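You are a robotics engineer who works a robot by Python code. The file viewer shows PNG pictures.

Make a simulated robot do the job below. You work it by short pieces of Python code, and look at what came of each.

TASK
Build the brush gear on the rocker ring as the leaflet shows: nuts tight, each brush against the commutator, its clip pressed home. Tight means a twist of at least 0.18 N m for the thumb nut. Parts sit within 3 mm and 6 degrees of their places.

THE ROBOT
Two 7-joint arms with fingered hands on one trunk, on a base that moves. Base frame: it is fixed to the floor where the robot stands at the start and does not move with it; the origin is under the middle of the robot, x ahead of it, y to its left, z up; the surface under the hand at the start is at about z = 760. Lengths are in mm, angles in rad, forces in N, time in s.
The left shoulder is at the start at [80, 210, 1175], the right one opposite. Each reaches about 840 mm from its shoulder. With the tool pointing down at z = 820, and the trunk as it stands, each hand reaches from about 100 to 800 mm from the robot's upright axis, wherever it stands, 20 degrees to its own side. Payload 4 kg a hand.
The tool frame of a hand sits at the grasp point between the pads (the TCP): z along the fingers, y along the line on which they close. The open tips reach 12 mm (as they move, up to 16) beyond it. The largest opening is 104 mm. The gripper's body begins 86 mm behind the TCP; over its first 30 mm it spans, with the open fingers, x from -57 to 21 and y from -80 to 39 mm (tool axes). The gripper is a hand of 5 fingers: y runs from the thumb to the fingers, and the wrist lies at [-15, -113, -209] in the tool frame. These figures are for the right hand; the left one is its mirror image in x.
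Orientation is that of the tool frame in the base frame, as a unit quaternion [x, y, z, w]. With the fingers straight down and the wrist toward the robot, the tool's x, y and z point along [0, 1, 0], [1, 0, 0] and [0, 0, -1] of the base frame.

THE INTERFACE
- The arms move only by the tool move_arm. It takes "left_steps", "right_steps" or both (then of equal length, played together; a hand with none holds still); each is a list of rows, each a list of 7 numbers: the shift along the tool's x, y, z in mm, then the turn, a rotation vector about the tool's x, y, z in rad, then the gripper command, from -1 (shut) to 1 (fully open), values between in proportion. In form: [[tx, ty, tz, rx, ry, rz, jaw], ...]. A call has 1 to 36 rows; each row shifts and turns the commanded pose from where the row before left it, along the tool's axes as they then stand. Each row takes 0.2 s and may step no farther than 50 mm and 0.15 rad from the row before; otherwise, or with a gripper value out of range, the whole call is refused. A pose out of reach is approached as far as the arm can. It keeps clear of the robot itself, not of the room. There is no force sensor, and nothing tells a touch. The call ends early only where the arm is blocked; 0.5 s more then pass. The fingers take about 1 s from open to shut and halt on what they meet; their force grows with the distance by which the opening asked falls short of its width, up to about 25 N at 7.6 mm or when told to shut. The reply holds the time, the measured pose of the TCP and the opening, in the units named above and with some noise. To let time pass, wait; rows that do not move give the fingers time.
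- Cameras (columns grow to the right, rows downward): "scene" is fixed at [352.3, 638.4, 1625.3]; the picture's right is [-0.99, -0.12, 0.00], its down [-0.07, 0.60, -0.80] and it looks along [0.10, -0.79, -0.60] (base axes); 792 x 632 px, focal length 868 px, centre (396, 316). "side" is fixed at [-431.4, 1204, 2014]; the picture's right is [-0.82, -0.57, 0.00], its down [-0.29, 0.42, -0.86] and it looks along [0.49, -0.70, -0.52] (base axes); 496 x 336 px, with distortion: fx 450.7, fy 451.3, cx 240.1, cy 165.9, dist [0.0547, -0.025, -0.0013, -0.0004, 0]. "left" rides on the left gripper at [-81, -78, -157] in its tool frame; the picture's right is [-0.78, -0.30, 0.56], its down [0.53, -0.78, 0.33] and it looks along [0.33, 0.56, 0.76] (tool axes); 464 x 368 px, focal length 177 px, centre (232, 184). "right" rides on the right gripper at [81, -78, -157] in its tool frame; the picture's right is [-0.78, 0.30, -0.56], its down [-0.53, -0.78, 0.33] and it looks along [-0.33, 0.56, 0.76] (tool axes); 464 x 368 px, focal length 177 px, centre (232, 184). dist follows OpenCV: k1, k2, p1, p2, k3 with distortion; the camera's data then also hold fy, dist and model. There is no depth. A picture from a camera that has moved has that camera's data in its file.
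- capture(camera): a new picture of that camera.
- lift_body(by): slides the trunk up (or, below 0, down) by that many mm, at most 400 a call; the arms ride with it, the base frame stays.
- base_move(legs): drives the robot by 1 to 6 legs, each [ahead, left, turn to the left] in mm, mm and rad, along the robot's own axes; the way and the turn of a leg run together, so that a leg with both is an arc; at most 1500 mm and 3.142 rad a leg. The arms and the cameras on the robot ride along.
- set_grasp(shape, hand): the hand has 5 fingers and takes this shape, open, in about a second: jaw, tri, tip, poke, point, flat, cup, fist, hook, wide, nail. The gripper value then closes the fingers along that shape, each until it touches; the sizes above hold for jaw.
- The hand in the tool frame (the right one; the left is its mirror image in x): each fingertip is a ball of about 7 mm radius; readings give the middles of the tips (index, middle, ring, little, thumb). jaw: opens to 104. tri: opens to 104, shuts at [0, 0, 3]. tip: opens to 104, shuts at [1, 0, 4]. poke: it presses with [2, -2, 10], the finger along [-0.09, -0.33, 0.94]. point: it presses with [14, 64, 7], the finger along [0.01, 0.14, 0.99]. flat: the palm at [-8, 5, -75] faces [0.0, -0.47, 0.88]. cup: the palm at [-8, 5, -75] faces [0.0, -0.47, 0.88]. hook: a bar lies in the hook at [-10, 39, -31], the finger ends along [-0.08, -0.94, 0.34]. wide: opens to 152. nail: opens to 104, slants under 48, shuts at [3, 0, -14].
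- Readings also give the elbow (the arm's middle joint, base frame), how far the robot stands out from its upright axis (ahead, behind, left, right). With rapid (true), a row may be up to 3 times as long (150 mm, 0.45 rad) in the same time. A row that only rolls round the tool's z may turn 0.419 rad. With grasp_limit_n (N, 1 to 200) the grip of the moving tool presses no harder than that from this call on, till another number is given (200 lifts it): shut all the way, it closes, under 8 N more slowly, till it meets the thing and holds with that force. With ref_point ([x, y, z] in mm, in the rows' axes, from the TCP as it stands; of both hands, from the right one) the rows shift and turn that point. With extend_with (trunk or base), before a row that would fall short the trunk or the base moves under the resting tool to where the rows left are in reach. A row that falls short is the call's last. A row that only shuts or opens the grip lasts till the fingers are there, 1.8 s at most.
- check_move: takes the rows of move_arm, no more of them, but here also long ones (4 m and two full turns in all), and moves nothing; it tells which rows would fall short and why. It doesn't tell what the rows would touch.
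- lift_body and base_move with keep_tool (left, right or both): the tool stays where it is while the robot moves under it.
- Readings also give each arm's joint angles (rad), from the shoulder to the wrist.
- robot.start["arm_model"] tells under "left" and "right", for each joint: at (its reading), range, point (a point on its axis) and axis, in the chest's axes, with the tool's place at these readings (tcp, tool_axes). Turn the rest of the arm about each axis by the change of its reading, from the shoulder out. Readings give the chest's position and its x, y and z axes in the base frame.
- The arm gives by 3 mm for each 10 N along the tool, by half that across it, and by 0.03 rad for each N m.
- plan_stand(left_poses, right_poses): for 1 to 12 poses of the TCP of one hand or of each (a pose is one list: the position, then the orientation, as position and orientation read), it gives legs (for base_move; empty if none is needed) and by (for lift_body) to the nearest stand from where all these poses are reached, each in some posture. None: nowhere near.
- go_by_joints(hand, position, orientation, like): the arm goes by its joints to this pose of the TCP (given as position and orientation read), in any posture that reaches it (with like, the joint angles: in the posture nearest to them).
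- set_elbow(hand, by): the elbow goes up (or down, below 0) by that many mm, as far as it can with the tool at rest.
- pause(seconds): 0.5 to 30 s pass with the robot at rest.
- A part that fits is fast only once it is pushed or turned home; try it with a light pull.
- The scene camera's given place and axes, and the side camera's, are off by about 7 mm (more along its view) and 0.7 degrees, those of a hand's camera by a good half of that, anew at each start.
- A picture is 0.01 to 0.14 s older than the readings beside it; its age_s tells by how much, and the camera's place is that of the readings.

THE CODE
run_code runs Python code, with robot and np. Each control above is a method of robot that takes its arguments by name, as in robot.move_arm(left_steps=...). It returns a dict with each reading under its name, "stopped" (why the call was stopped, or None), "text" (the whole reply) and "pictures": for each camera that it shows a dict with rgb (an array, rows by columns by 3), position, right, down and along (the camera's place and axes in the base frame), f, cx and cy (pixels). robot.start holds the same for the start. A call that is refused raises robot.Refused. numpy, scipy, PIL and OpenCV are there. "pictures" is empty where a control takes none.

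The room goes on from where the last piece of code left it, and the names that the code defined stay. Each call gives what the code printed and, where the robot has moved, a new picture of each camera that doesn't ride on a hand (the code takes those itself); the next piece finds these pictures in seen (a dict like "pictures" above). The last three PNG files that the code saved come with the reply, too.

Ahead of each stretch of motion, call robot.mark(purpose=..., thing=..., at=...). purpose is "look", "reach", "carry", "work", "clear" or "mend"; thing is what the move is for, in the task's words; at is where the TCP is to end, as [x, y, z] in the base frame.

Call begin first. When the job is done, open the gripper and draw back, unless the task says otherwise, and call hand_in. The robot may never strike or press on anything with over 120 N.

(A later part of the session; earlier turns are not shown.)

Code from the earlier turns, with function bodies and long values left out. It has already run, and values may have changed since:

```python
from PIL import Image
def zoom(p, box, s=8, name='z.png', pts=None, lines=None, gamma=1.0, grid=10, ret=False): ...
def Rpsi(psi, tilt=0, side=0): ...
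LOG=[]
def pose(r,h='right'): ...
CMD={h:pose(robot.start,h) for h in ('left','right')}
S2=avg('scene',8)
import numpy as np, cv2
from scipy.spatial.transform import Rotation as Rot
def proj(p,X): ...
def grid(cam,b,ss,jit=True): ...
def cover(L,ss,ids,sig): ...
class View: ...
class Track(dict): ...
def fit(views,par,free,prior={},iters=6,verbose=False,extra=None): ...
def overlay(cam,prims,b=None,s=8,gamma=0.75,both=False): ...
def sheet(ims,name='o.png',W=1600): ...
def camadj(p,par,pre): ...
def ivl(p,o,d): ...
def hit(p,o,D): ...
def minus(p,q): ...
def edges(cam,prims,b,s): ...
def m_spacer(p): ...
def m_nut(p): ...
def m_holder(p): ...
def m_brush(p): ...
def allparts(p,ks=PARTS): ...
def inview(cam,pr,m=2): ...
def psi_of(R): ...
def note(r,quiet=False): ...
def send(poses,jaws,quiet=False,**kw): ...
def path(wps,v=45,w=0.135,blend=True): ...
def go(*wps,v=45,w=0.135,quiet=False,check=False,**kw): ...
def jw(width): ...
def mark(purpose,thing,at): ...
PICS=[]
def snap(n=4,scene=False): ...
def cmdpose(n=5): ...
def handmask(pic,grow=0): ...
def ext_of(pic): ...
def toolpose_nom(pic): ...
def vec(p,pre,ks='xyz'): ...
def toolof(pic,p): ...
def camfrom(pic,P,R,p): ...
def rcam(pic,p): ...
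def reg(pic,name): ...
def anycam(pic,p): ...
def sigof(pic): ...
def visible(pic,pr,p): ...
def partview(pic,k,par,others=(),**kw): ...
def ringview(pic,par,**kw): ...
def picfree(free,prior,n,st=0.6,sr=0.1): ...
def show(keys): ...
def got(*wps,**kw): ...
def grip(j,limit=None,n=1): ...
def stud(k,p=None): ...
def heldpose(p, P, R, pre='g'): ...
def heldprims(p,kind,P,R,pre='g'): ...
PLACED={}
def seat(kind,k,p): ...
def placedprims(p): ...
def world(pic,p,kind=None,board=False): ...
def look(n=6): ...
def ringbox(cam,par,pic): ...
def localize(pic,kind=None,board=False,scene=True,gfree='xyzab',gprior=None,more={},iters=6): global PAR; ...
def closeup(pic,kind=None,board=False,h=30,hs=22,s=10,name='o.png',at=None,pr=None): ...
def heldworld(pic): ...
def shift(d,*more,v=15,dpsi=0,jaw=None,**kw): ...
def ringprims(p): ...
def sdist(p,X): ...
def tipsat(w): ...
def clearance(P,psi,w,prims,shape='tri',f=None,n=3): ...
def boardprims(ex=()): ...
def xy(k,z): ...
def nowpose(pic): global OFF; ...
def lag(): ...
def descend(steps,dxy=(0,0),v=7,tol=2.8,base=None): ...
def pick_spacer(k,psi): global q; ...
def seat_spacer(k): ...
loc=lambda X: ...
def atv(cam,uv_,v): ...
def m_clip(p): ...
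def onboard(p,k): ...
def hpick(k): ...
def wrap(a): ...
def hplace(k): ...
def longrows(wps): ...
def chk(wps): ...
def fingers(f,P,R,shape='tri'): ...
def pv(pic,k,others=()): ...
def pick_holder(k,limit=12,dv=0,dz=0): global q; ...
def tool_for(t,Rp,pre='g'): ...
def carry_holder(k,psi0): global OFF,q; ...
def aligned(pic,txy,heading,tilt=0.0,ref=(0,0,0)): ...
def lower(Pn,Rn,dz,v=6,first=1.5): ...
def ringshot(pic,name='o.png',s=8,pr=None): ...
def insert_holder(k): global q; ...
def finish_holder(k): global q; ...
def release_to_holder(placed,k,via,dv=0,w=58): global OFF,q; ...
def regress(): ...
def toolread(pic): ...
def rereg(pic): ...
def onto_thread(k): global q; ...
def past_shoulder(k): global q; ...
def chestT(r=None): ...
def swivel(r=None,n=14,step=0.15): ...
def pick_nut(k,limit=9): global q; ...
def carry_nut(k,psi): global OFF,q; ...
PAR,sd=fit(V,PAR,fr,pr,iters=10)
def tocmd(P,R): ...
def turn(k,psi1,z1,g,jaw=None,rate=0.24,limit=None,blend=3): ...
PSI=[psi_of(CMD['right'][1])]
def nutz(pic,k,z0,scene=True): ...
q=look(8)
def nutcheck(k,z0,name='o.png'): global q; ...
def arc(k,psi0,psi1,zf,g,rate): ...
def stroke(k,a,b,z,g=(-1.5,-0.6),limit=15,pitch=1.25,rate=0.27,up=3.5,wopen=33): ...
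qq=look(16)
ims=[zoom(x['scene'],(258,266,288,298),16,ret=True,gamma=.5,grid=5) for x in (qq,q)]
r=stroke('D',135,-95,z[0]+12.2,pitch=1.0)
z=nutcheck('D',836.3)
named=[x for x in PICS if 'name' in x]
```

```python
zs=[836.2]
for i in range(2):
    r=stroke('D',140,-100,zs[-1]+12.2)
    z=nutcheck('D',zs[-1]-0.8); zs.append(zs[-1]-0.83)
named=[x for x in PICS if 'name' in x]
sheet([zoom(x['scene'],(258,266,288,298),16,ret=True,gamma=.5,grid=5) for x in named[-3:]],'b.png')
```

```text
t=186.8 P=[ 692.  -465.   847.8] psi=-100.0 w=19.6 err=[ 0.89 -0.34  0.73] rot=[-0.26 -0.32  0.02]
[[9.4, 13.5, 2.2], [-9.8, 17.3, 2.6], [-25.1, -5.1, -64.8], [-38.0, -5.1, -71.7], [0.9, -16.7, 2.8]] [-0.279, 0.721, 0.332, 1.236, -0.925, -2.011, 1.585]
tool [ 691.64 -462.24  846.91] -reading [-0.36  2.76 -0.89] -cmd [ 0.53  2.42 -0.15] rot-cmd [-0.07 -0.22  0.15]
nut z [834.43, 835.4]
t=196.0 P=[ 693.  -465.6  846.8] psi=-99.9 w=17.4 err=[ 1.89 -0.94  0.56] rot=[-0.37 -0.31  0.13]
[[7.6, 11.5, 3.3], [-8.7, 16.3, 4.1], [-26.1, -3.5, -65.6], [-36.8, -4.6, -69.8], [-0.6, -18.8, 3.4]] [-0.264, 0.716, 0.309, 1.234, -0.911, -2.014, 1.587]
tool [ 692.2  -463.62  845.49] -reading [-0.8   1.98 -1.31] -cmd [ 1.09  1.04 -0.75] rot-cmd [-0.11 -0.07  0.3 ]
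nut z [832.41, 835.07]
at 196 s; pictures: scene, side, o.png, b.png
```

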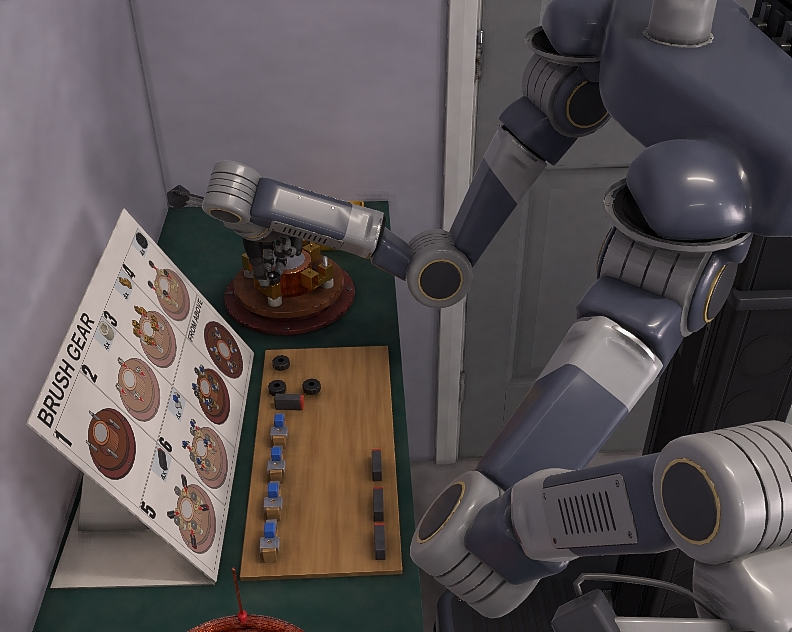

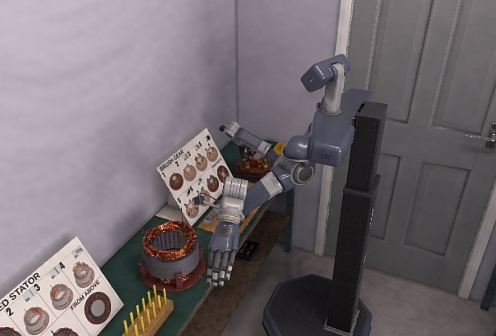

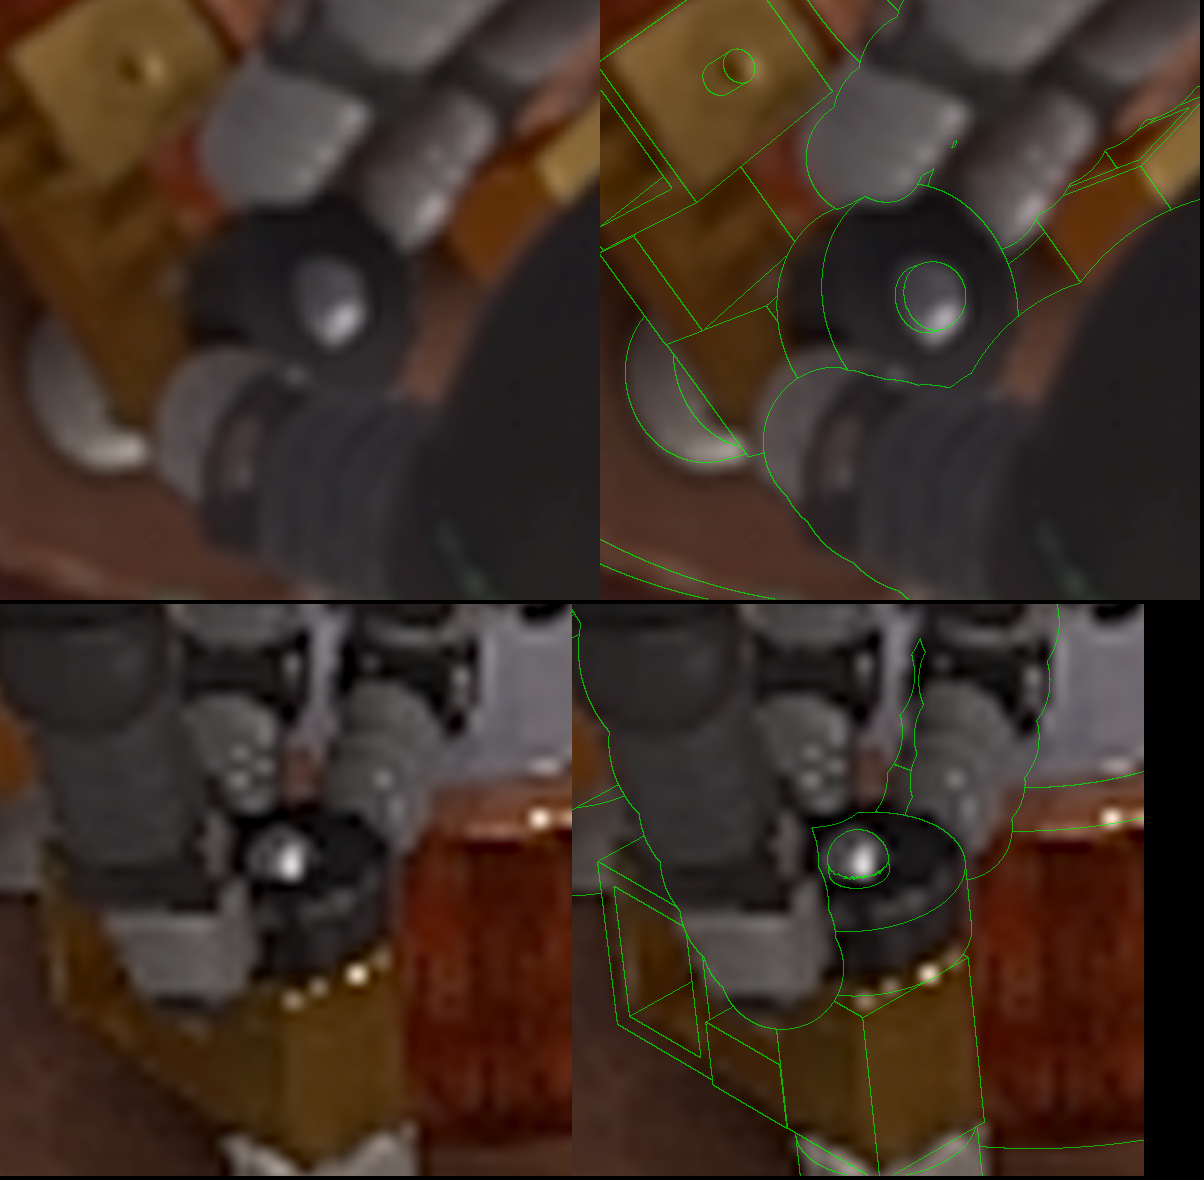

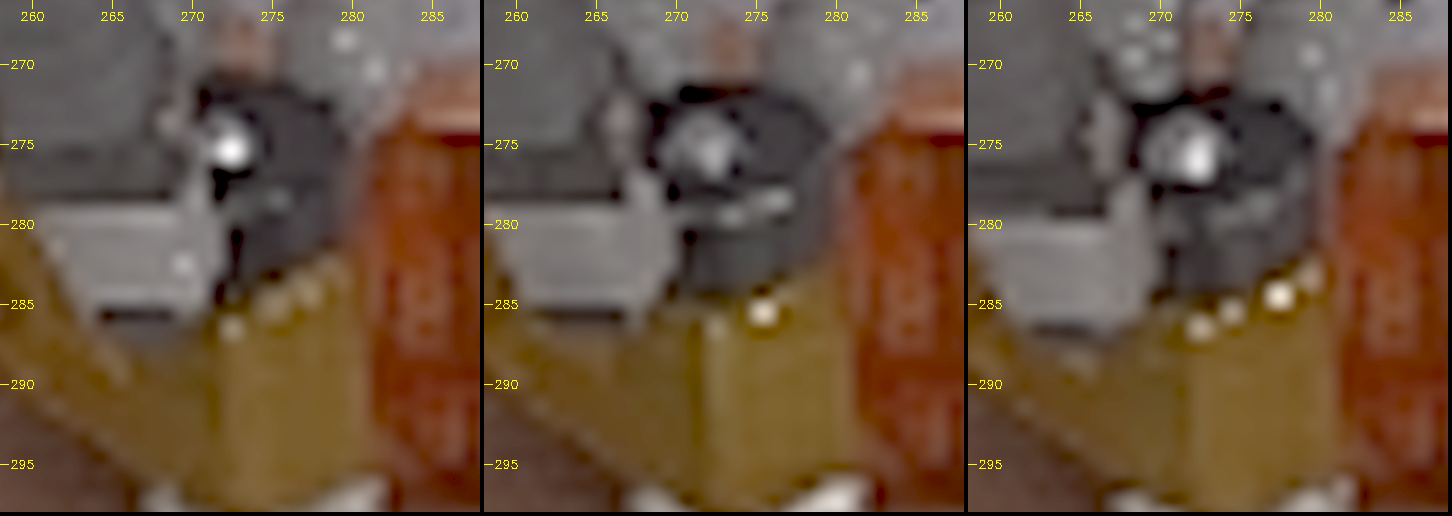

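```python
def knurl(n=3,k='D',name='b.png'):
    named=[x for x in PICS if 'name' in x]; c=proj(anycam(S2,PAR),stud(k)+[0,0,840]).astype(int)
    ims=[zoom(x['scene'],(c[0]-14,c[1]-14,c[0]+14,c[1]+14),13,ret=True,gamma=.5,grid=5) for x in named[-n:]]
    for x in named[-n:]:
        c=proj(rcam(x,PAR),stud(k)+[0,0,843]).astype(int); ims.append(zoom(x,(c[0]-18,c[1]-18,c[0]+18,c[1]+18),10,ret=True,gamma=.45,grid=5))
    sheet(ims,name,W=369*n)
r=stroke('D',140,-100,846.8,limit=22)
z=nutcheck('D',834.2); knurl()
```

```text
t=205.4 P=[ 696.7 -472.   847.8] psi=-100.1 w=2.7 err=[ 5.59 -7.34  2.33] rot=[-0.34 -1.24 -0.1 ]
[[11.2, 5.7, 4.3], [-10.4, 10.0, 4.3], [-25.0, -4.5, -65.3], [-37.1, -4.9, -71.0], [10.7, 2.0, -2.3]] [-0.241, 0.71, 0.288, 1.237, -0.895, -2.005, 1.599]
tool [ 695.36 -470.18  846.73] -reading [-1.34  1.82 -1.07] -cmd [ 4.25 -5.52  1.26] rot-cmd [-0.12 -1.01 -0.06]
nut z [833.65, 834.12]
at 205 s; pictures: scene, side, o.png, b.png
```

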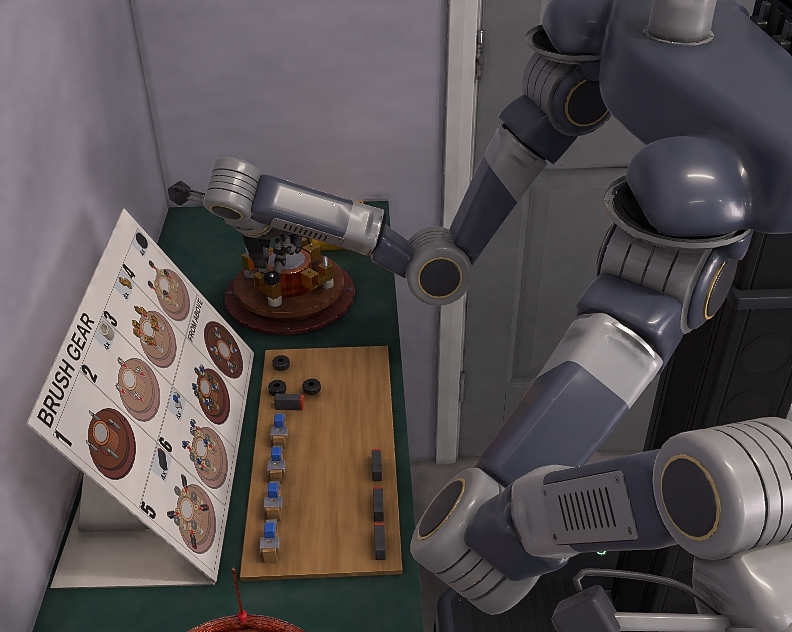

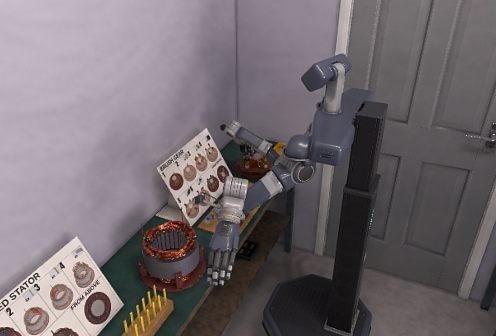

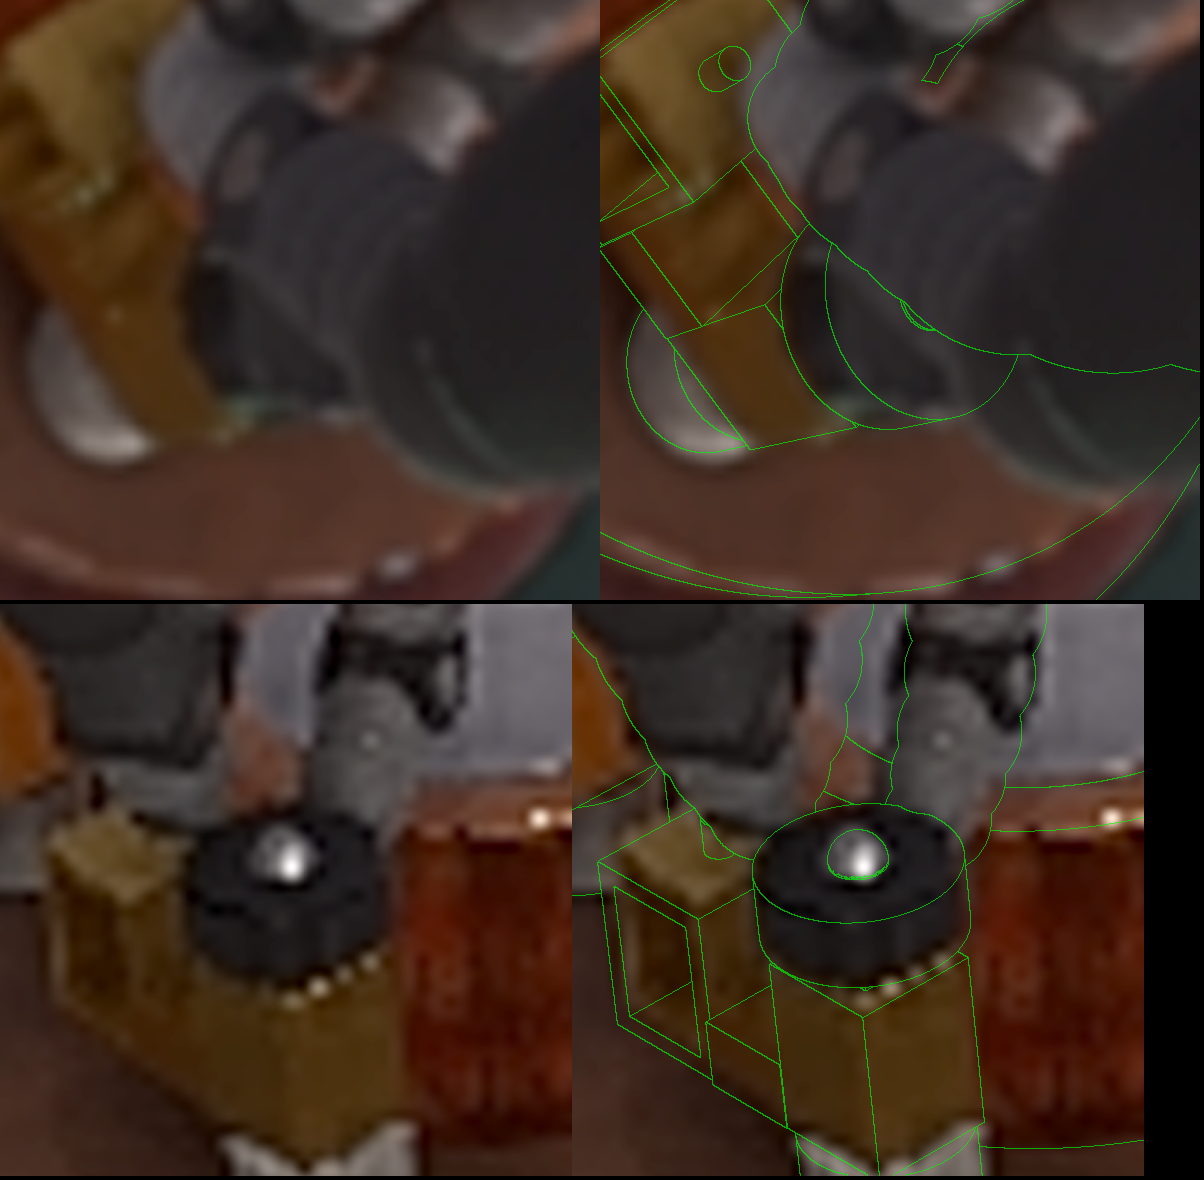

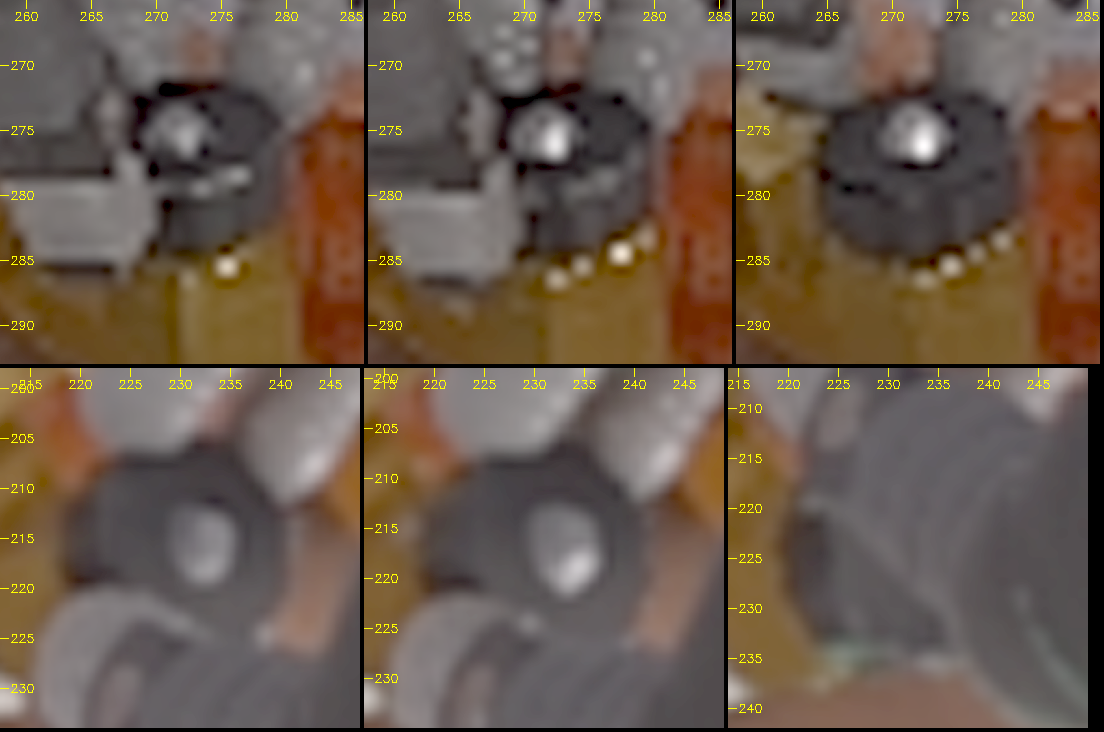

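```python
mark('mend','thumb nut',stud('D')+[0,0,864])
P0,R0_=CMD['right']
r=go((P0+[2,-4,6],R0_,None,5),(P0+[1,-2,18],R0_,None,7)); print(r['right_fingertips'])
r=grip(jw(34)); print(r['right_fingertips'])
z=nutcheck('D',834); knurl()
```

```text
t=206.8 P=[ 692.1 -468.8  862.9] psi=-99.8 w=0.2 err=[-0.01 -2.14 -0.57] rot=[-0.01 -0.11  0.24]
[[11.3, 2.0, 2.9], [-6.9, 2.8, 2.0], [-25.0, -4.5, -65.3], [-37.1, -4.9, -71.0], [3.0, 5.1, -1.7]]
t=208.0 P=[ 692.6 -467.2  862.2] psi=-99.8 w=34.0 err=[ 0.49 -0.54 -1.27] rot=[-0.11  0.01  0.24]
[[9.3, 24.3, 4.2], [-8.9, 24.1, 3.5], [-25.6, -6.6, -54.2], [-35.4, -7.6, -62.2], [0.6, -24.8, 2.8]]
tool [ 691.44 -464.89  862.16] -reading [-1.16  2.31 -0.04] -cmd [-0.67  1.77 -1.31] rot-cmd [0.04 0.1  0.27]
nut z [832.9, 833.88]
at 208 s; pictures: scene, side, o.png, b.png
```

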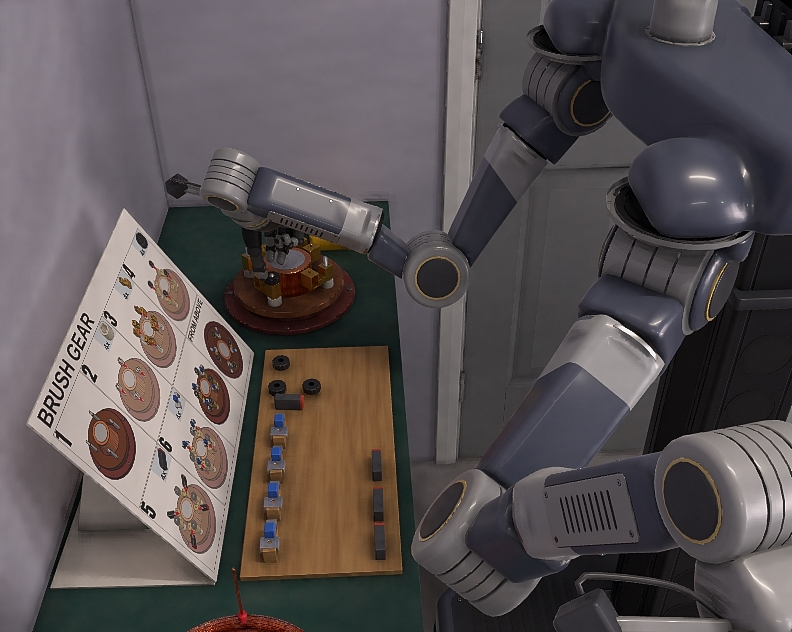

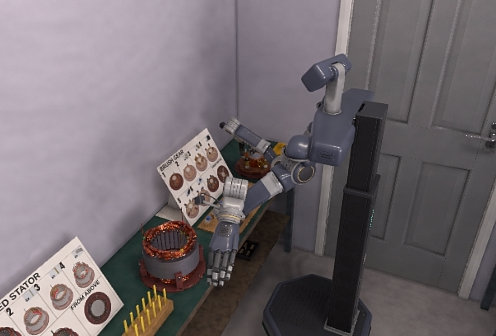

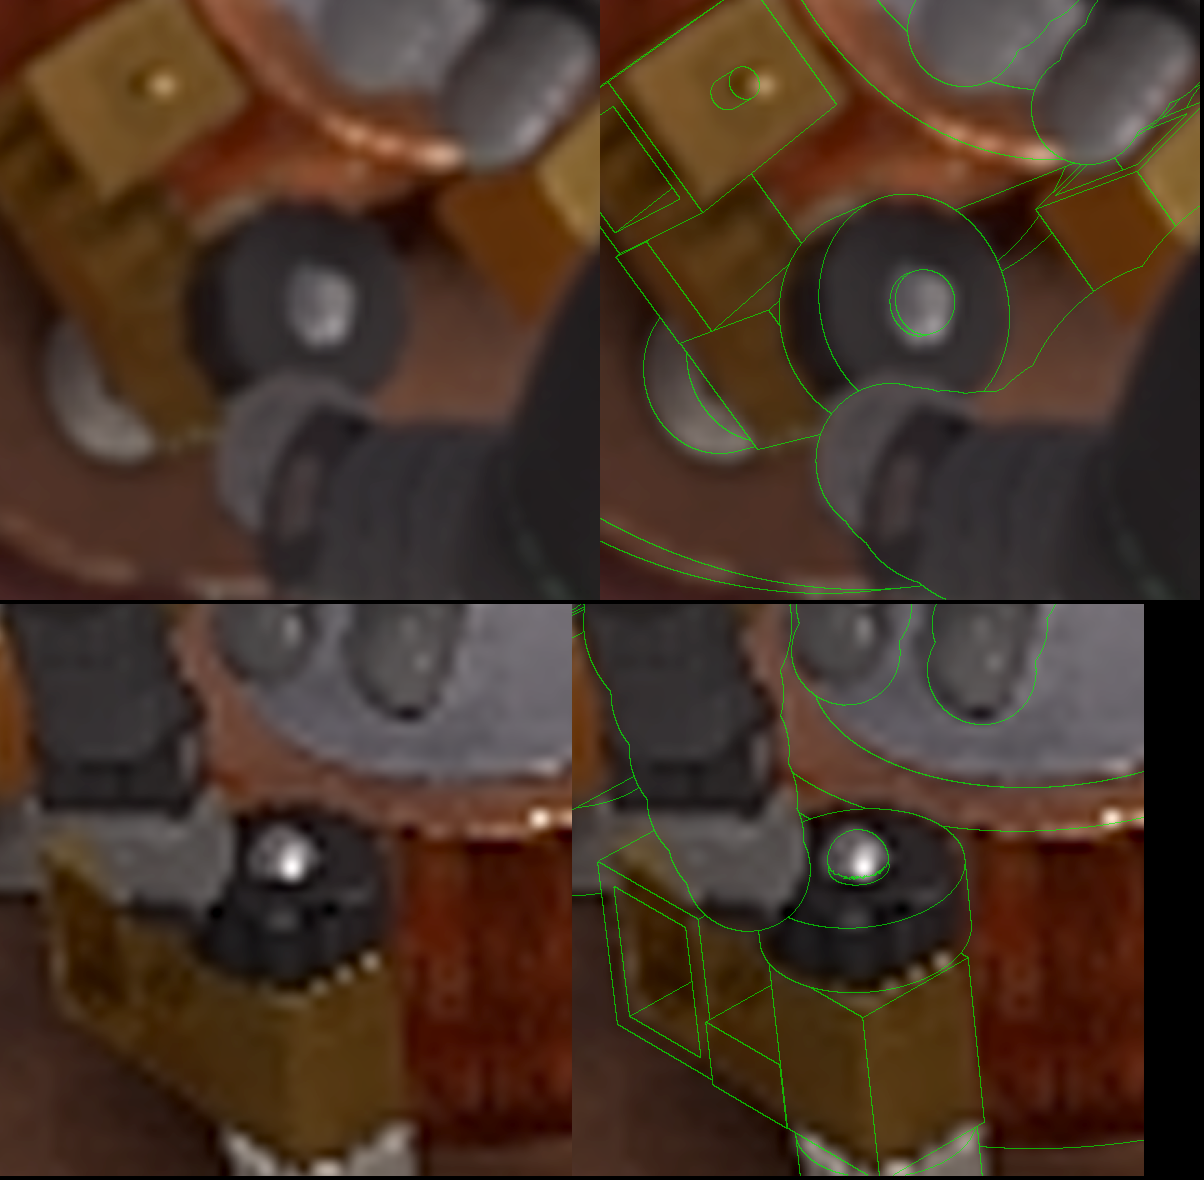

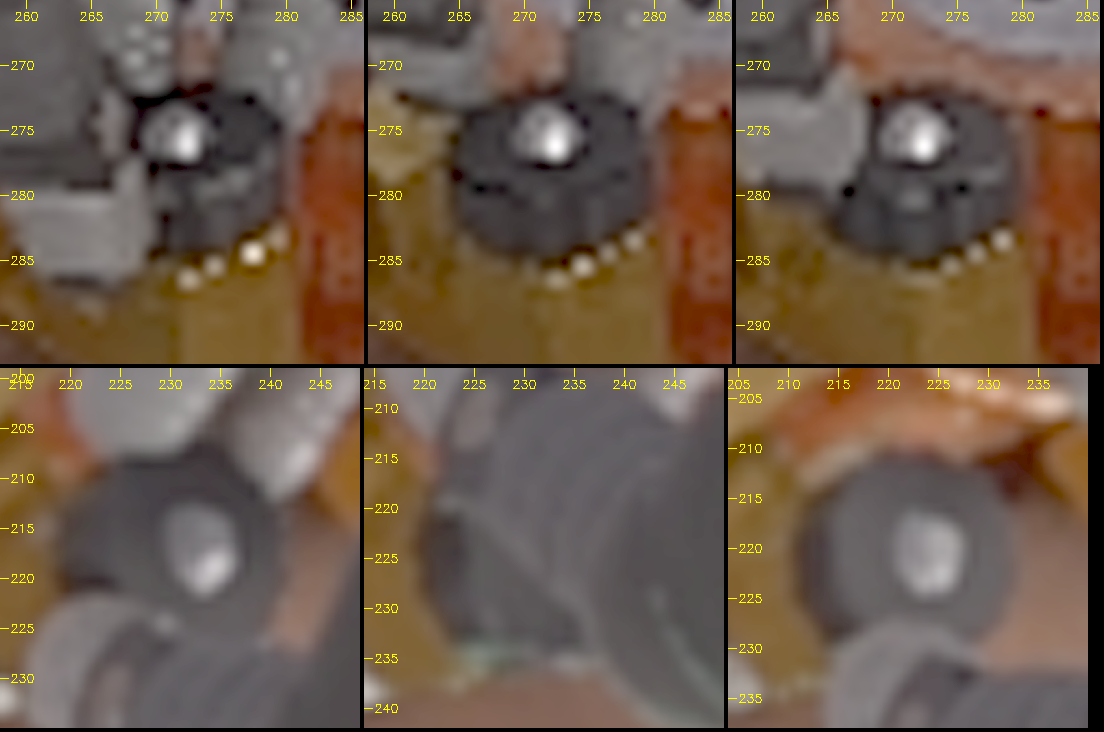

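```python
import inspect, time
print({k:round(float(v),2) for k,v in PAR.items() if not k[0]=='q' and not (k[0] in 'rp' and k[1:2].isdigit())})
z=nutcheck('D',834)
print(q['reading'])
```

```text
{'cx': 681.37, 'cy': -528.44, 'phi': 55.15, 'rb': 109.49, 'zt': 760.0, 'zb': 769.44, 'rr': 91.52, 'zr': 793.64, 'tr': 10.86, 'rh': 51.33, 'rc': 39.84, 'zc': 833.87, 'rs': 30.19, 'sq': 8.45, 'su': 59.04, 'sv': 31.83, 'zs': 832.12, 'rt': 3.65, 'ztip': 850.6, 'Sx': -0.73, 'Sy': 3.12, 'Sz': 2.17, 'Sa': -0.14, 'Sb': -0.01, 'Sc': 0.09, 'Lx': -1.09, 'Ly': 0.36, 'Lz': 1.01, 'La': -0.23, 'Lb': -0.15, 'Lc': -0.14, 'Rx': 0.74, 'Ry': 2.01, 'Rz': -2.35, 'Ra': 0.08, 'Rb': -0.07, 'Rc': -0.19, 'zbd': 770.74, 'sp_r': 11.12, 'sp_h': 13.62, 'sp_i': 7.04, 'n_r': 12.83, 'n_c': 3.31, 'n_h': 12.81, 'n_i': 3.57, 'n_rc': 8.0, 'h_s': 17.14, 'h_i': 9.16, 'h_w': 18.9, 'h_t': 2.69, 'h_hs': 24.76, 'h_b': 8.68, 'h_hb': 9.63, 'h_u0': -15.76, 'h_u1': 8.01, 'h_h': 24.69, 'h_t0': 2.5, 'h_t1': 2.5, 'h_pu': -3.77, 'h_pr': 2.0, 'h_ph': 4.96, 'b_l': 39.5, 'b_w': 12.38, 'b_r': 2.95, 'b_h': 19.38, 'b_c': 1.0, 'S1_x': 511.66, 'S1_y': -218.38, 'S2_x': 557.07, 'S2_y': -312.03, 'S3_x': 501.69, 'S3_y': -308.26, 'N1_x': 642.81, 'N1_y': -276.9, 'N2_x': 593.5, 'N2_y': -285.29, 'N3_x': 649.85, 'N3_y': -332.65, 'N4_x': 601.37, 'N4_y': -353.1, 'H1_x': 530.74, 'H1_y': -23.32, 'H2_x': 542.19, 'H2_y': -73.79, 'H3_x': 545.33, 'H3_y': -148.78, 'H4_x': 575.06, 'H4_y': -215.6, 'S4_x': 541.57, 'S4_y': -363.01, 'H1_a': -87.24, 'H2_a': -80.74, 'H3_a': -84.78, 'H4_a': -82.26, 'B1_x': 456.05, 'B1_y': -20.83, 'B1_a': -80.01, 'B2_x': 465.89, 'B2_y': -77.34, 'B2_a': -81.35, 'B3_x': 477.45, 'B3_y': -142.96, 'B3_a': -79.84, 'B4_x': 618.24, 'B4_y': -248.32, 'B4_a': -175.7, 'gx': -2.23, 'gy': -0.15, 'gz': 9.62, 'ga': -0.22, 'gb': 0.02, 'gc': 0.0,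 'SBdu': 0.08, 'SBdv': -0.1, 'SBdz': -0.92, 'k_t': 1.82, 'k_w': 22.08, 'k_s': 12.04, 'k_bw': 11.89, 'k_u0': -8.12, 'k_u1': 8.35, 'k_hr': 2.4, 'k_f': 7.09, 'k_u2': 33.75, 'k_d': 12.41, 'k_b0': 5.47, 'k_b1': 18.94, 'k_bh': 14.08, 'k_pu': 27.0, 'k_pz': 13.5, 'k_pr': 2.5, 'k_z': 22.29, 'w_u0': -12.14, 'w_u1': 22.18, 'w_w': 15.68, 'K1_x': 583.1, 'K1_y': 6.64, 'K1_a': -80.0, 'K2_x': 593.42, 'K2_y': -54.13, 'K2_a': -80.19, 'K3_x': 604.47, 'K3_y': -114.99, 'K3_a': -79.98, 'K4_x': 614.54, 'K4_y': -176.74, 'K4_a': -79.91}
tool [ 691.46 -464.87  862.22] -reading [-1.14  2.33  0.02] -cmd [-0.65  1.79 -1.24] rot-cmd [0.05 0.12 0.26]
nut z [832.75, 833.88]
{'stopped': None, 'text': "t: 208.0\nleft_position: [167.5, 464.3, 1093.1]\nleft_orientation: [-0.188, 0.975, 0.118, -0.015]\nleft_width: 103.6\nleft_shape: jaw\nleft_fingertips: [[-6.3, 58.0, 3.5], [11.4, 58.9, 4.7], [28.7, 60.4, 0.0], [43.2, 56.7, -18.9], [0.5, -58.7, 2.1]]\nleft_joint angles: [0.843, 1.141, 0.668, 1.686, -0.806, -1.566, -0.171]\nleft_elbow: [341.8, 169.9, 1038.3]\nright_position: [692.6, -467.2, 862.2]\nright_orientation: [0.996, -0.085, 0.0, 0.001]\nright_width: 34.0\nright_shape: tri\nright_fingertips: [[9.3, 24.3, 4.2], [-8.9, 24.1, 3.5], [-25.6, -6.6, -54.2], [-35.4, -7.6, -62.2], [0.6, -24.8, 2.8]]\nright_joint angles: [-0.325, 0.759, 0.426, 1.248, -1.011, -2.002, 1.52]\nright_elbow: [424.4, -363.1, 945.7]\nright joints allow a turn about the tool's z of: [1.571, -5.061]\ntrunk travel left (down, up): [-551.0, 289.0]\nrobot x, y, heading: [141.1, -269.4, 0.174]\nstands out: [584.0, 270.0, 788.0, 344.0]\nchest position: [144.1, -267.3, 1175.6]\nchest axes: [[0.986, 0.1668, -0.0023], [-0.1668, 0.986, -0.0013], [0.0021, 0.0016, 1.0]]", 't': 208.0, 'left_position': [167.5, 464.3, 1093.1], 'left_orientation': [-0.188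, 0.975, 0.118, -0.015], 'left_width': 103.6, 'left_shape': 'jaw', 'left_fingertips': [[-6.3, 58.0, 3.5], [11.4, 58.9, 4.7], [28.7, 60.4, 0.0], [43.2, 56.7, -18.9], [0.5, -58.7, 2.1]], 'left_joint angles': [0.843, 1.141, 0.668, 1.686, -0.806, -1.566, -0.171], 'left_elbow': [341.8, 169.9, 1038.3], 'right_position': [692.6, -467.2, 862.2], 'right_orientation': [0.996, -0.085, 0.0, 0.001], 'right_width': 34.0, 'right_shape': 'tri', 'right_fingertips': [[9.3, 24.3, 4.2], [-8.9, 24.1, 3.5], [-25.6, -6.6, -54.2], [-35.4, -7.6, -62.2], [0.6, -24.8, 2.8]], 'right_joint angles': [-0.325, 0.759, 0.426, 1.248, -1.011, -2.002, 1.52], 'right_elbow': [424.4, -363.1, 945.7], "right joints allow a turn about the tool's z of": [1.571, -5.061], 'trunk travel left (down, up)': [-551.0, 289.0], 'robot x, y, heading': [141.1, -269.4, 0.174], 'stands out': [584.0, 270.0, 788.0, 344.0], 'chest position': [144.1, -267.3, 1175.6], 'chest axes': [[0.986, 0.1668, -0.0023], [-0.1668, 0.986, -0.0013], [0.0021, 0.0016, 1.0]], 'pictures': {}}
at 208 s; pictures: o.png
```

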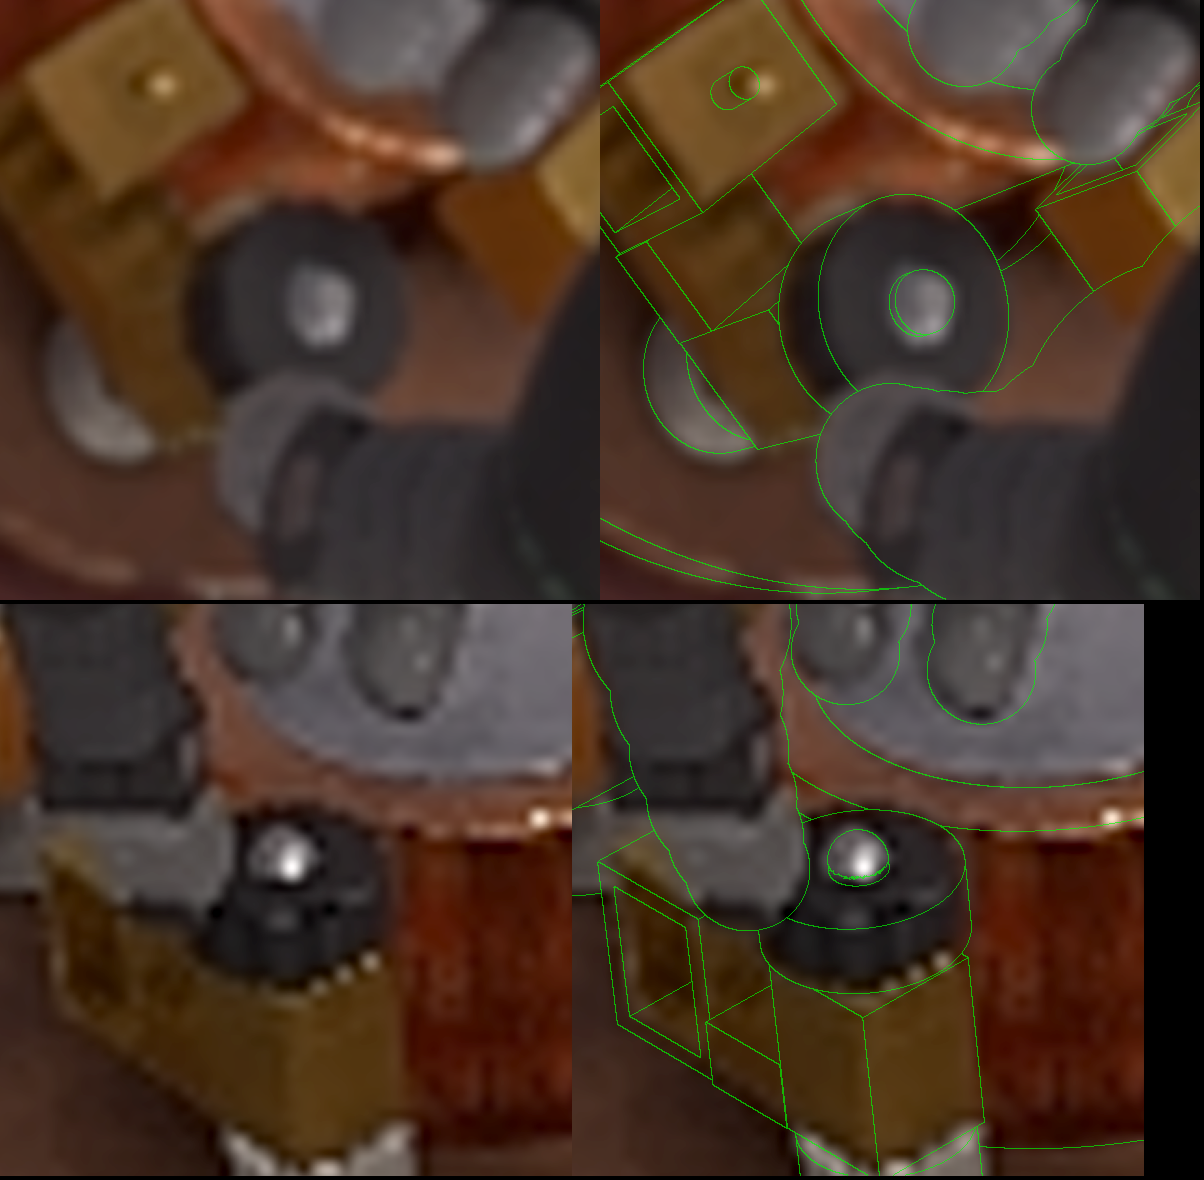

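```python
def onstud(k,psi,z,g=(-1.5,-0.6)):
    R=Rpsi(psi); return tocmd(stud(k)+[0,0,z]-R@[g[0],g[1],0],R)
def yawerr(r=None):
    r=r or LOG[-1]; P,R=pose(r); Pc,Rc=CMD['right']
    return np.degrees(Rot.from_matrix(R@Rc.T).as_rotvec())
def rep(tag=''):
    r=LOG[-1]; f=np.array(r['right_fingertips'])
    print(tag,'psi %.1f'%psi_of(CMD['right'][1]),'rot err',np.round(yawerr(),2),'lag',np.round(lag(),1),'w',r['right_width'],'tips',f[[0,1,4]].tolist(),'j',r['right_joint angles'])
mark('work','thumb nut',stud('D')+[0,0,845])
go((onstud('D',-70,853),-70,None,6),(onstud('D',-40,846.2),-40,None,6),quiet=True); rep('open')
grip(-1,18); rep('shut')
for p in (-48,-56):
    go((onstud('D',p,846.2),p,None),quiet=True); rep()
PSI[0]=-56
q=look(6); knurl(2,'D')
```

```text
open psi -40.0 rot err [-0.16 -0.2   0.05] lag [-2.3 -1.7 -2.1] w 34.3 tips [[9.3, 24.3, 4.2], [-8.9, 24.1, 3.5], [0.6, -24.8, 2.8]] j [-0.361, 0.398, 0.445, 1.717, -0.6, -1.553, 0.616]
t=212.4 P=[ 688.6 -463.7  843.8] psi=-39.9 w=18.9 err=[-2.44 -1.6  -2.4 ] rot=[-0.16 -0.2   0.05]
shut psi -40.0 rot err [-0.16 -0.2   0.05] lag [-2.4 -1.6 -2.4] w 18.9 tips [[9.1, 14.4, 3.8], [-9.2, 15.1, 4.7], [-0.4, -18.8, 3.0]] j [-0.361, 0.398, 0.445, 1.717, -0.6, -1.553, 0.618]
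 psi -48.0 rot err [-0.32 -0.12  0.71] lag [-2.2 -0.9 -2.5] w 18.0 tips [[9.5, 13.5, 4.6], [-9.2, 15.1, 4.7], [-2.7, -19.0, 3.1]] j [-0.38, 0.431, 0.44, 1.674, -0.686, -1.599, 0.745]
 psi -56.0 rot err [ 0.03 -0.11  0.55] lag [ 0.1 -1.2 -2.6] w 16.5 tips [[8.9, 12.2, 4.0], [-9.3, 14.8, 4.0], [-3.9, -19.4, 3.3]] j [-0.393, 0.473, 0.443, 1.618, -0.761, -1.653, 0.874]
at 214 s; pictures: scene, side, b.png
```

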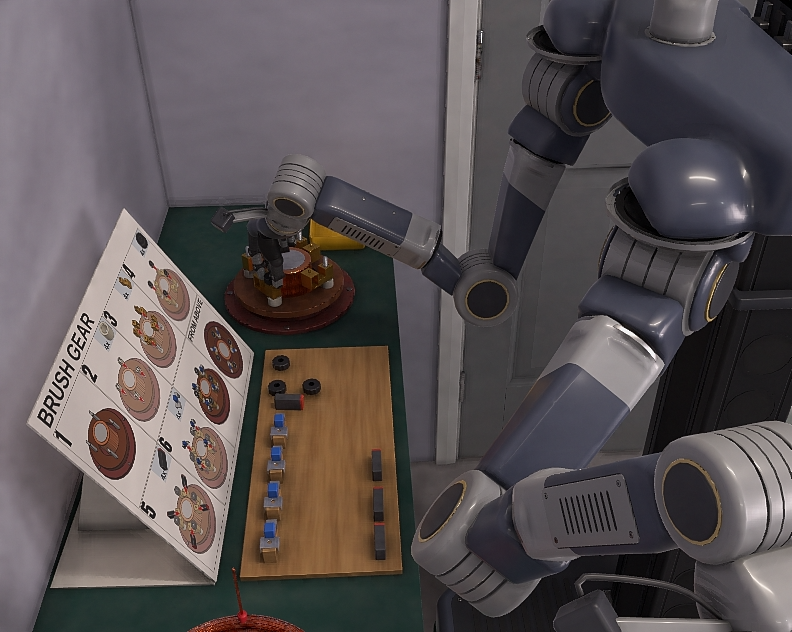

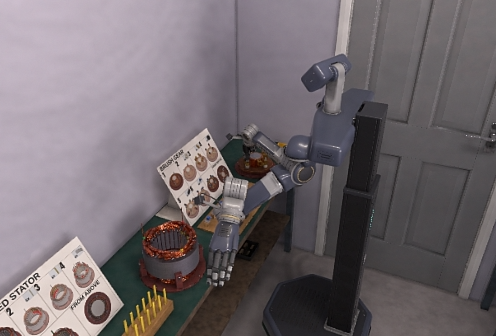

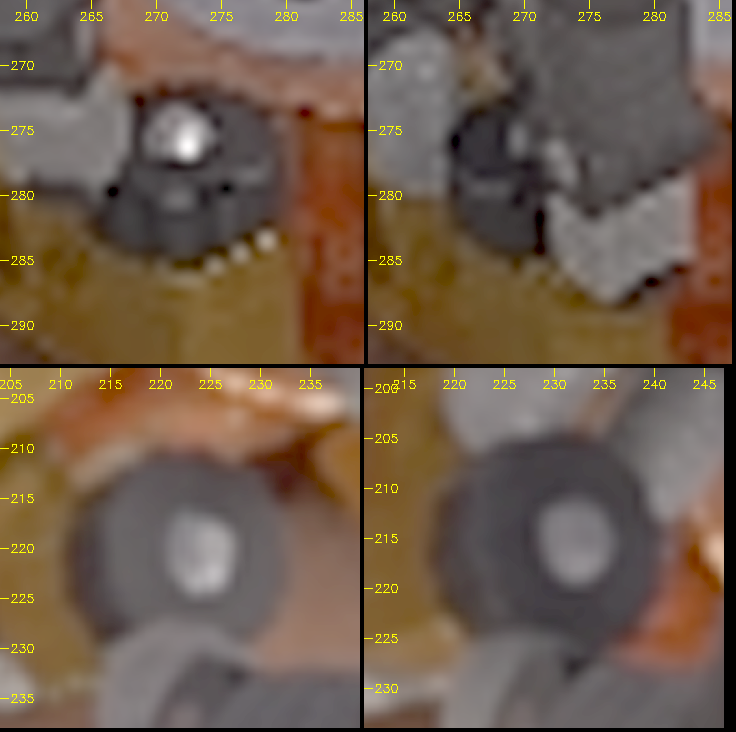

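```python
rep('held')
mark('clear','thumb nut',stud('D')+[0,0,868])
grip(jw(37)); rep('open')
PLACED[('N','D')]=1; PAR['NDdz']=1.5
for k in ('N3','N2','N1'):
    for psi in (20,30,40,60,80,100,110,120,135,150):
        print(k,psi,clearance(xy(k,782.2),psi,37,boardprims([k]),n=2))
```

```text
held psi -56.0 rot err [ 0.03 -0.11  0.55] lag [ 0.1 -1.2 -2.6] w 16.5 tips [[8.9, 12.2, 4.0], [-9.3, 14.8, 4.0], [-3.9, -19.4, 3.3]] j [-0.393, 0.473, 0.443, 1.618, -0.761, -1.653, 0.874]
t=215.6 P=[ 690.7 -463.6  844. ] psi=-55.7 w=36.5 err=[-0.63 -0.85 -2.2 ] rot=[ 0.03 -0.11  0.33]
open psi -56.0 rot err [ 0.03 -0.11  0.33] lag [-0.6 -0.8 -2.2] w 36.5 tips [[8.7, 24.7, 3.5], [-9.1, 25.6, 4.3], [-0.2, -26.7, 2.8]] j [-0.393, 0.475, 0.443, 1.618, -0.764, -1.655, 0.878]
N3 20 [(28.7, 'N1b'), (33.7, 'N1c')]
N3 30 [(24.0, 'N1b'), (29.1, 'N1c')]
N3 40 [(18.6, 'N1b'), (24.7, 'N1c')]
N3 60 [(8.5, 'N1b'), (16.7, 'N1c')]
N3 80 [(3.3, 'N1b'), (12.5, 'N1c')]
N3 100 [(4.9, 'N1b'), (13.8, 'N1c')]
N3 110 [(3.2, 'N1b'), (12.4, 'N1c')]
N3 120 [(3.8, 'N1b'), (12.9, 'N1c')]
N3 135 [(8.5, 'N1b'), (16.6, 'N1c')]
N3 150 [(15.9, 'N1b'), (18.7, 'N2b')]
N2 20 [(-1.9, 'N1b'), (3.6, 'B4body')]
N2 30 [(-1.9, 'N1b'), (-1.2, 'B4body')]
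N2 40 [(-4.5, 'B4body'), (0.4, 'N1b')]
N2 60 [(-8.0, 'B4body'), (-7.2, 'B4red')]
N2 80 [(-7.7, 'B4body'), (-1.8, 'B4red')]
N2 100 [(-5.5, 'B4red'), (-2.5, 'B4body')]
N2 110 [(-0.2, 'B4red'), (2.7, 'B4body')]
N2 120 [(4.4, 'B4red'), (7.3, 'B4body')]
N2 135 [(11.4, 'B4red'), (14.3, 'B4body')]
N2 150 [(12.7, 'N1b'), (18.3, 'B4red')]
N1 20 [(1.9, 'N2b'), (9.8, 'N2c')]
N1 30 [(4.6, 'N2b'), (12.1, 'N2c')]
N1 40 [(8.5, 'N2b'), (11.9, 'B4body')]
N1 60 [(3.4, 'B4body'), (16.7, 'N3b')]
N1 80 [(-5.9, 'B4body'), (9.0, 'N3b')]
N1 100 [(-10.8, 'B4body'), (6.7, 'N3b')]
N1 110 [(-10.4, 'B4body'), (8.0, 'N3b')]
N1 120 [(-10.4, 'B4body'), (8.9, 'B4red')]
N1 135 [(-10.5, 'B4body'), (3.2, 'B4red')]
N1 150 [(-8.8, 'B4body'), (4.4, 'N2b')]
at 216 s; pictures: scene, side
```

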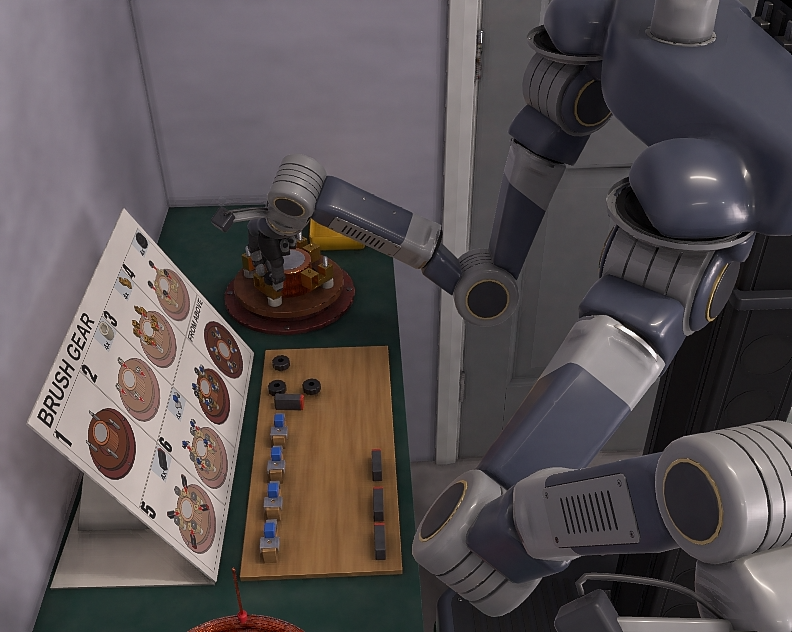

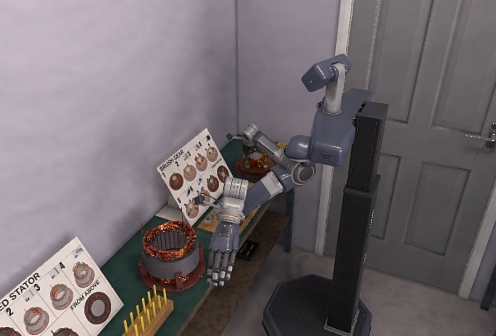

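```python
qh=q; Ph,Rh=localize(qh)
q=look(10); Po,Ro=localize(q)
print('held-open', Ph-Po, np.degrees(Rot.from_matrix(Rh@Ro.T).as_rotvec()))
import cv2
def gray(p): return cv2.cvtColor(np.asarray(p['rgb'],np.float32),cv2.COLOR_RGB2GRAY)
sheet([Image.fromarray(np.asarray(x['rgb']).astype(np.uint8)).resize((928,736),Image.LANCZOS) for x in (qh,q)],'b.png',W=1900)
for r in LOG[-40:]:
    f=np.array(r['right_fingertips']); print(r['t'], r['right_width'], f[[0,1,4]].tolist())
```

```text
tool [ 690.49 -462.41  843.33] -reading [-0.91  1.59 -0.27] -cmd [-0.84  0.34 -2.87] rot-cmd [ 0.14 -0.02  0.45]
tool [ 689.6  -463.06  843.63] -reading [-1.1   0.54 -0.37] -cmd [-1.73 -0.31 -2.57] rot-cmd [0.21 0.01 0.31]
held-open [ 0.89  0.66 -0.3 ] [-0.07 -0.04  0.14]
Traceback (most recent call last):
  File "code81", line 7, in <module>
    sheet([Image.fromarray(np.asarray(x['rgb']).astype(np.uint8)).resize((928,736),Image.LANCZOS) for x in (qh,q)],'b.png',W=1900)
    ~~~~~^^^^^^^^^^^^^^^^^^^^^^^^^^^^^^^^^^^^^^^^^^^^^^^^^^^^^^^^^^^^^^^^^^^^^^^^^^^^^^^^^^^^^^^^^^^^^^^^^^^^^^^^^^^^^^^^^^^^^^^^^
  File "code10", line 159, in sheet
    cur.append(a);w+=a.shape[1]+4
                     ^^^^^^^
AttributeError: 'Image' object has no attribute 'shape'. Did you mean: 'save'?
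at 216 s; pictures: none, as the robot has not moved
```

```python
def meas(n=8):
    global q
    q=look(n); 
    import io,contextlib
    with contextlib.redirect_stdout(io.StringIO()): P,R=localize(q)
    Pc,Rc=q['cmd']; e=np.degrees(Rot.from_matrix(R@Rc.T).as_rotvec()); f=np.array(q['reading']['right_fingertips'])
    print('t',q['reading']['t'],'psi %.1f'%psi_of(Rc),'vision rot',np.round(e,2),'read yaw %.2f'%yawerr(q['reading'])[2],'off tool',np.round(Rc.T@(P-Pc),2),'tips',f[[0,1,4]].tolist())
    return P,R
mark('work','thumb nut',stud('D')+[0,0,845])
meas()
go((onstud('D',-56,847.8),-56,None),quiet=True)
grip(-1,200); meas()
for i,p in enumerate((-63,-70)):
    go((onstud('D',p,847.8,g=(-1.5+1.0*(i+1),-0.6)),p,None),quiet=True); meas()
PSI[0]=-70
closeup(q)
```

```text
t 215.6 psi -56.0 vision rot [ 0.23 -0.02  0.31] read yaw 0.33 off tool [-1.68 -0.63  2.7 ] tips [[8.7, 24.7, 3.5], [-9.1, 25.6, 4.3], [-0.2, -26.7, 2.8]]
t=217.5 P=[ 690.2 -464.7  846.1] psi=-55.9 w=20.5 err=[-1.13 -1.95 -1.7 ] rot=[ 0.03 -0.11  0.08]
t 217.5 psi -56.0 vision rot [0.11 0.01 0.1 ] read yaw 0.08 off tool [-1.54 -0.07  2.03] tips [[9.1, 14.1, 4.3], [-9.1, 13.9, 3.9], [-0.3, -21.4, 2.8]]
t 218.2 psi -63.0 vision rot [-0.05  0.12  0.11] read yaw 0.07 off tool [-1.64  0.03  2.79] tips [[10.3, 12.1, 3.2], [-4.7, 14.2, 4.0], [0.0, -20.8, 2.9]]
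t 218.9 psi -70.0 vision rot [-0.33  0.03  0.66] read yaw 0.62 off tool [ 0.68 -1.14  3.5 ] tips [[9.6, 12.5, 3.9], [-14.5, 11.6, 2.7], [-2.2, -19.1, 2.6]]
at 219 s; pictures: scene, side, o.png
```

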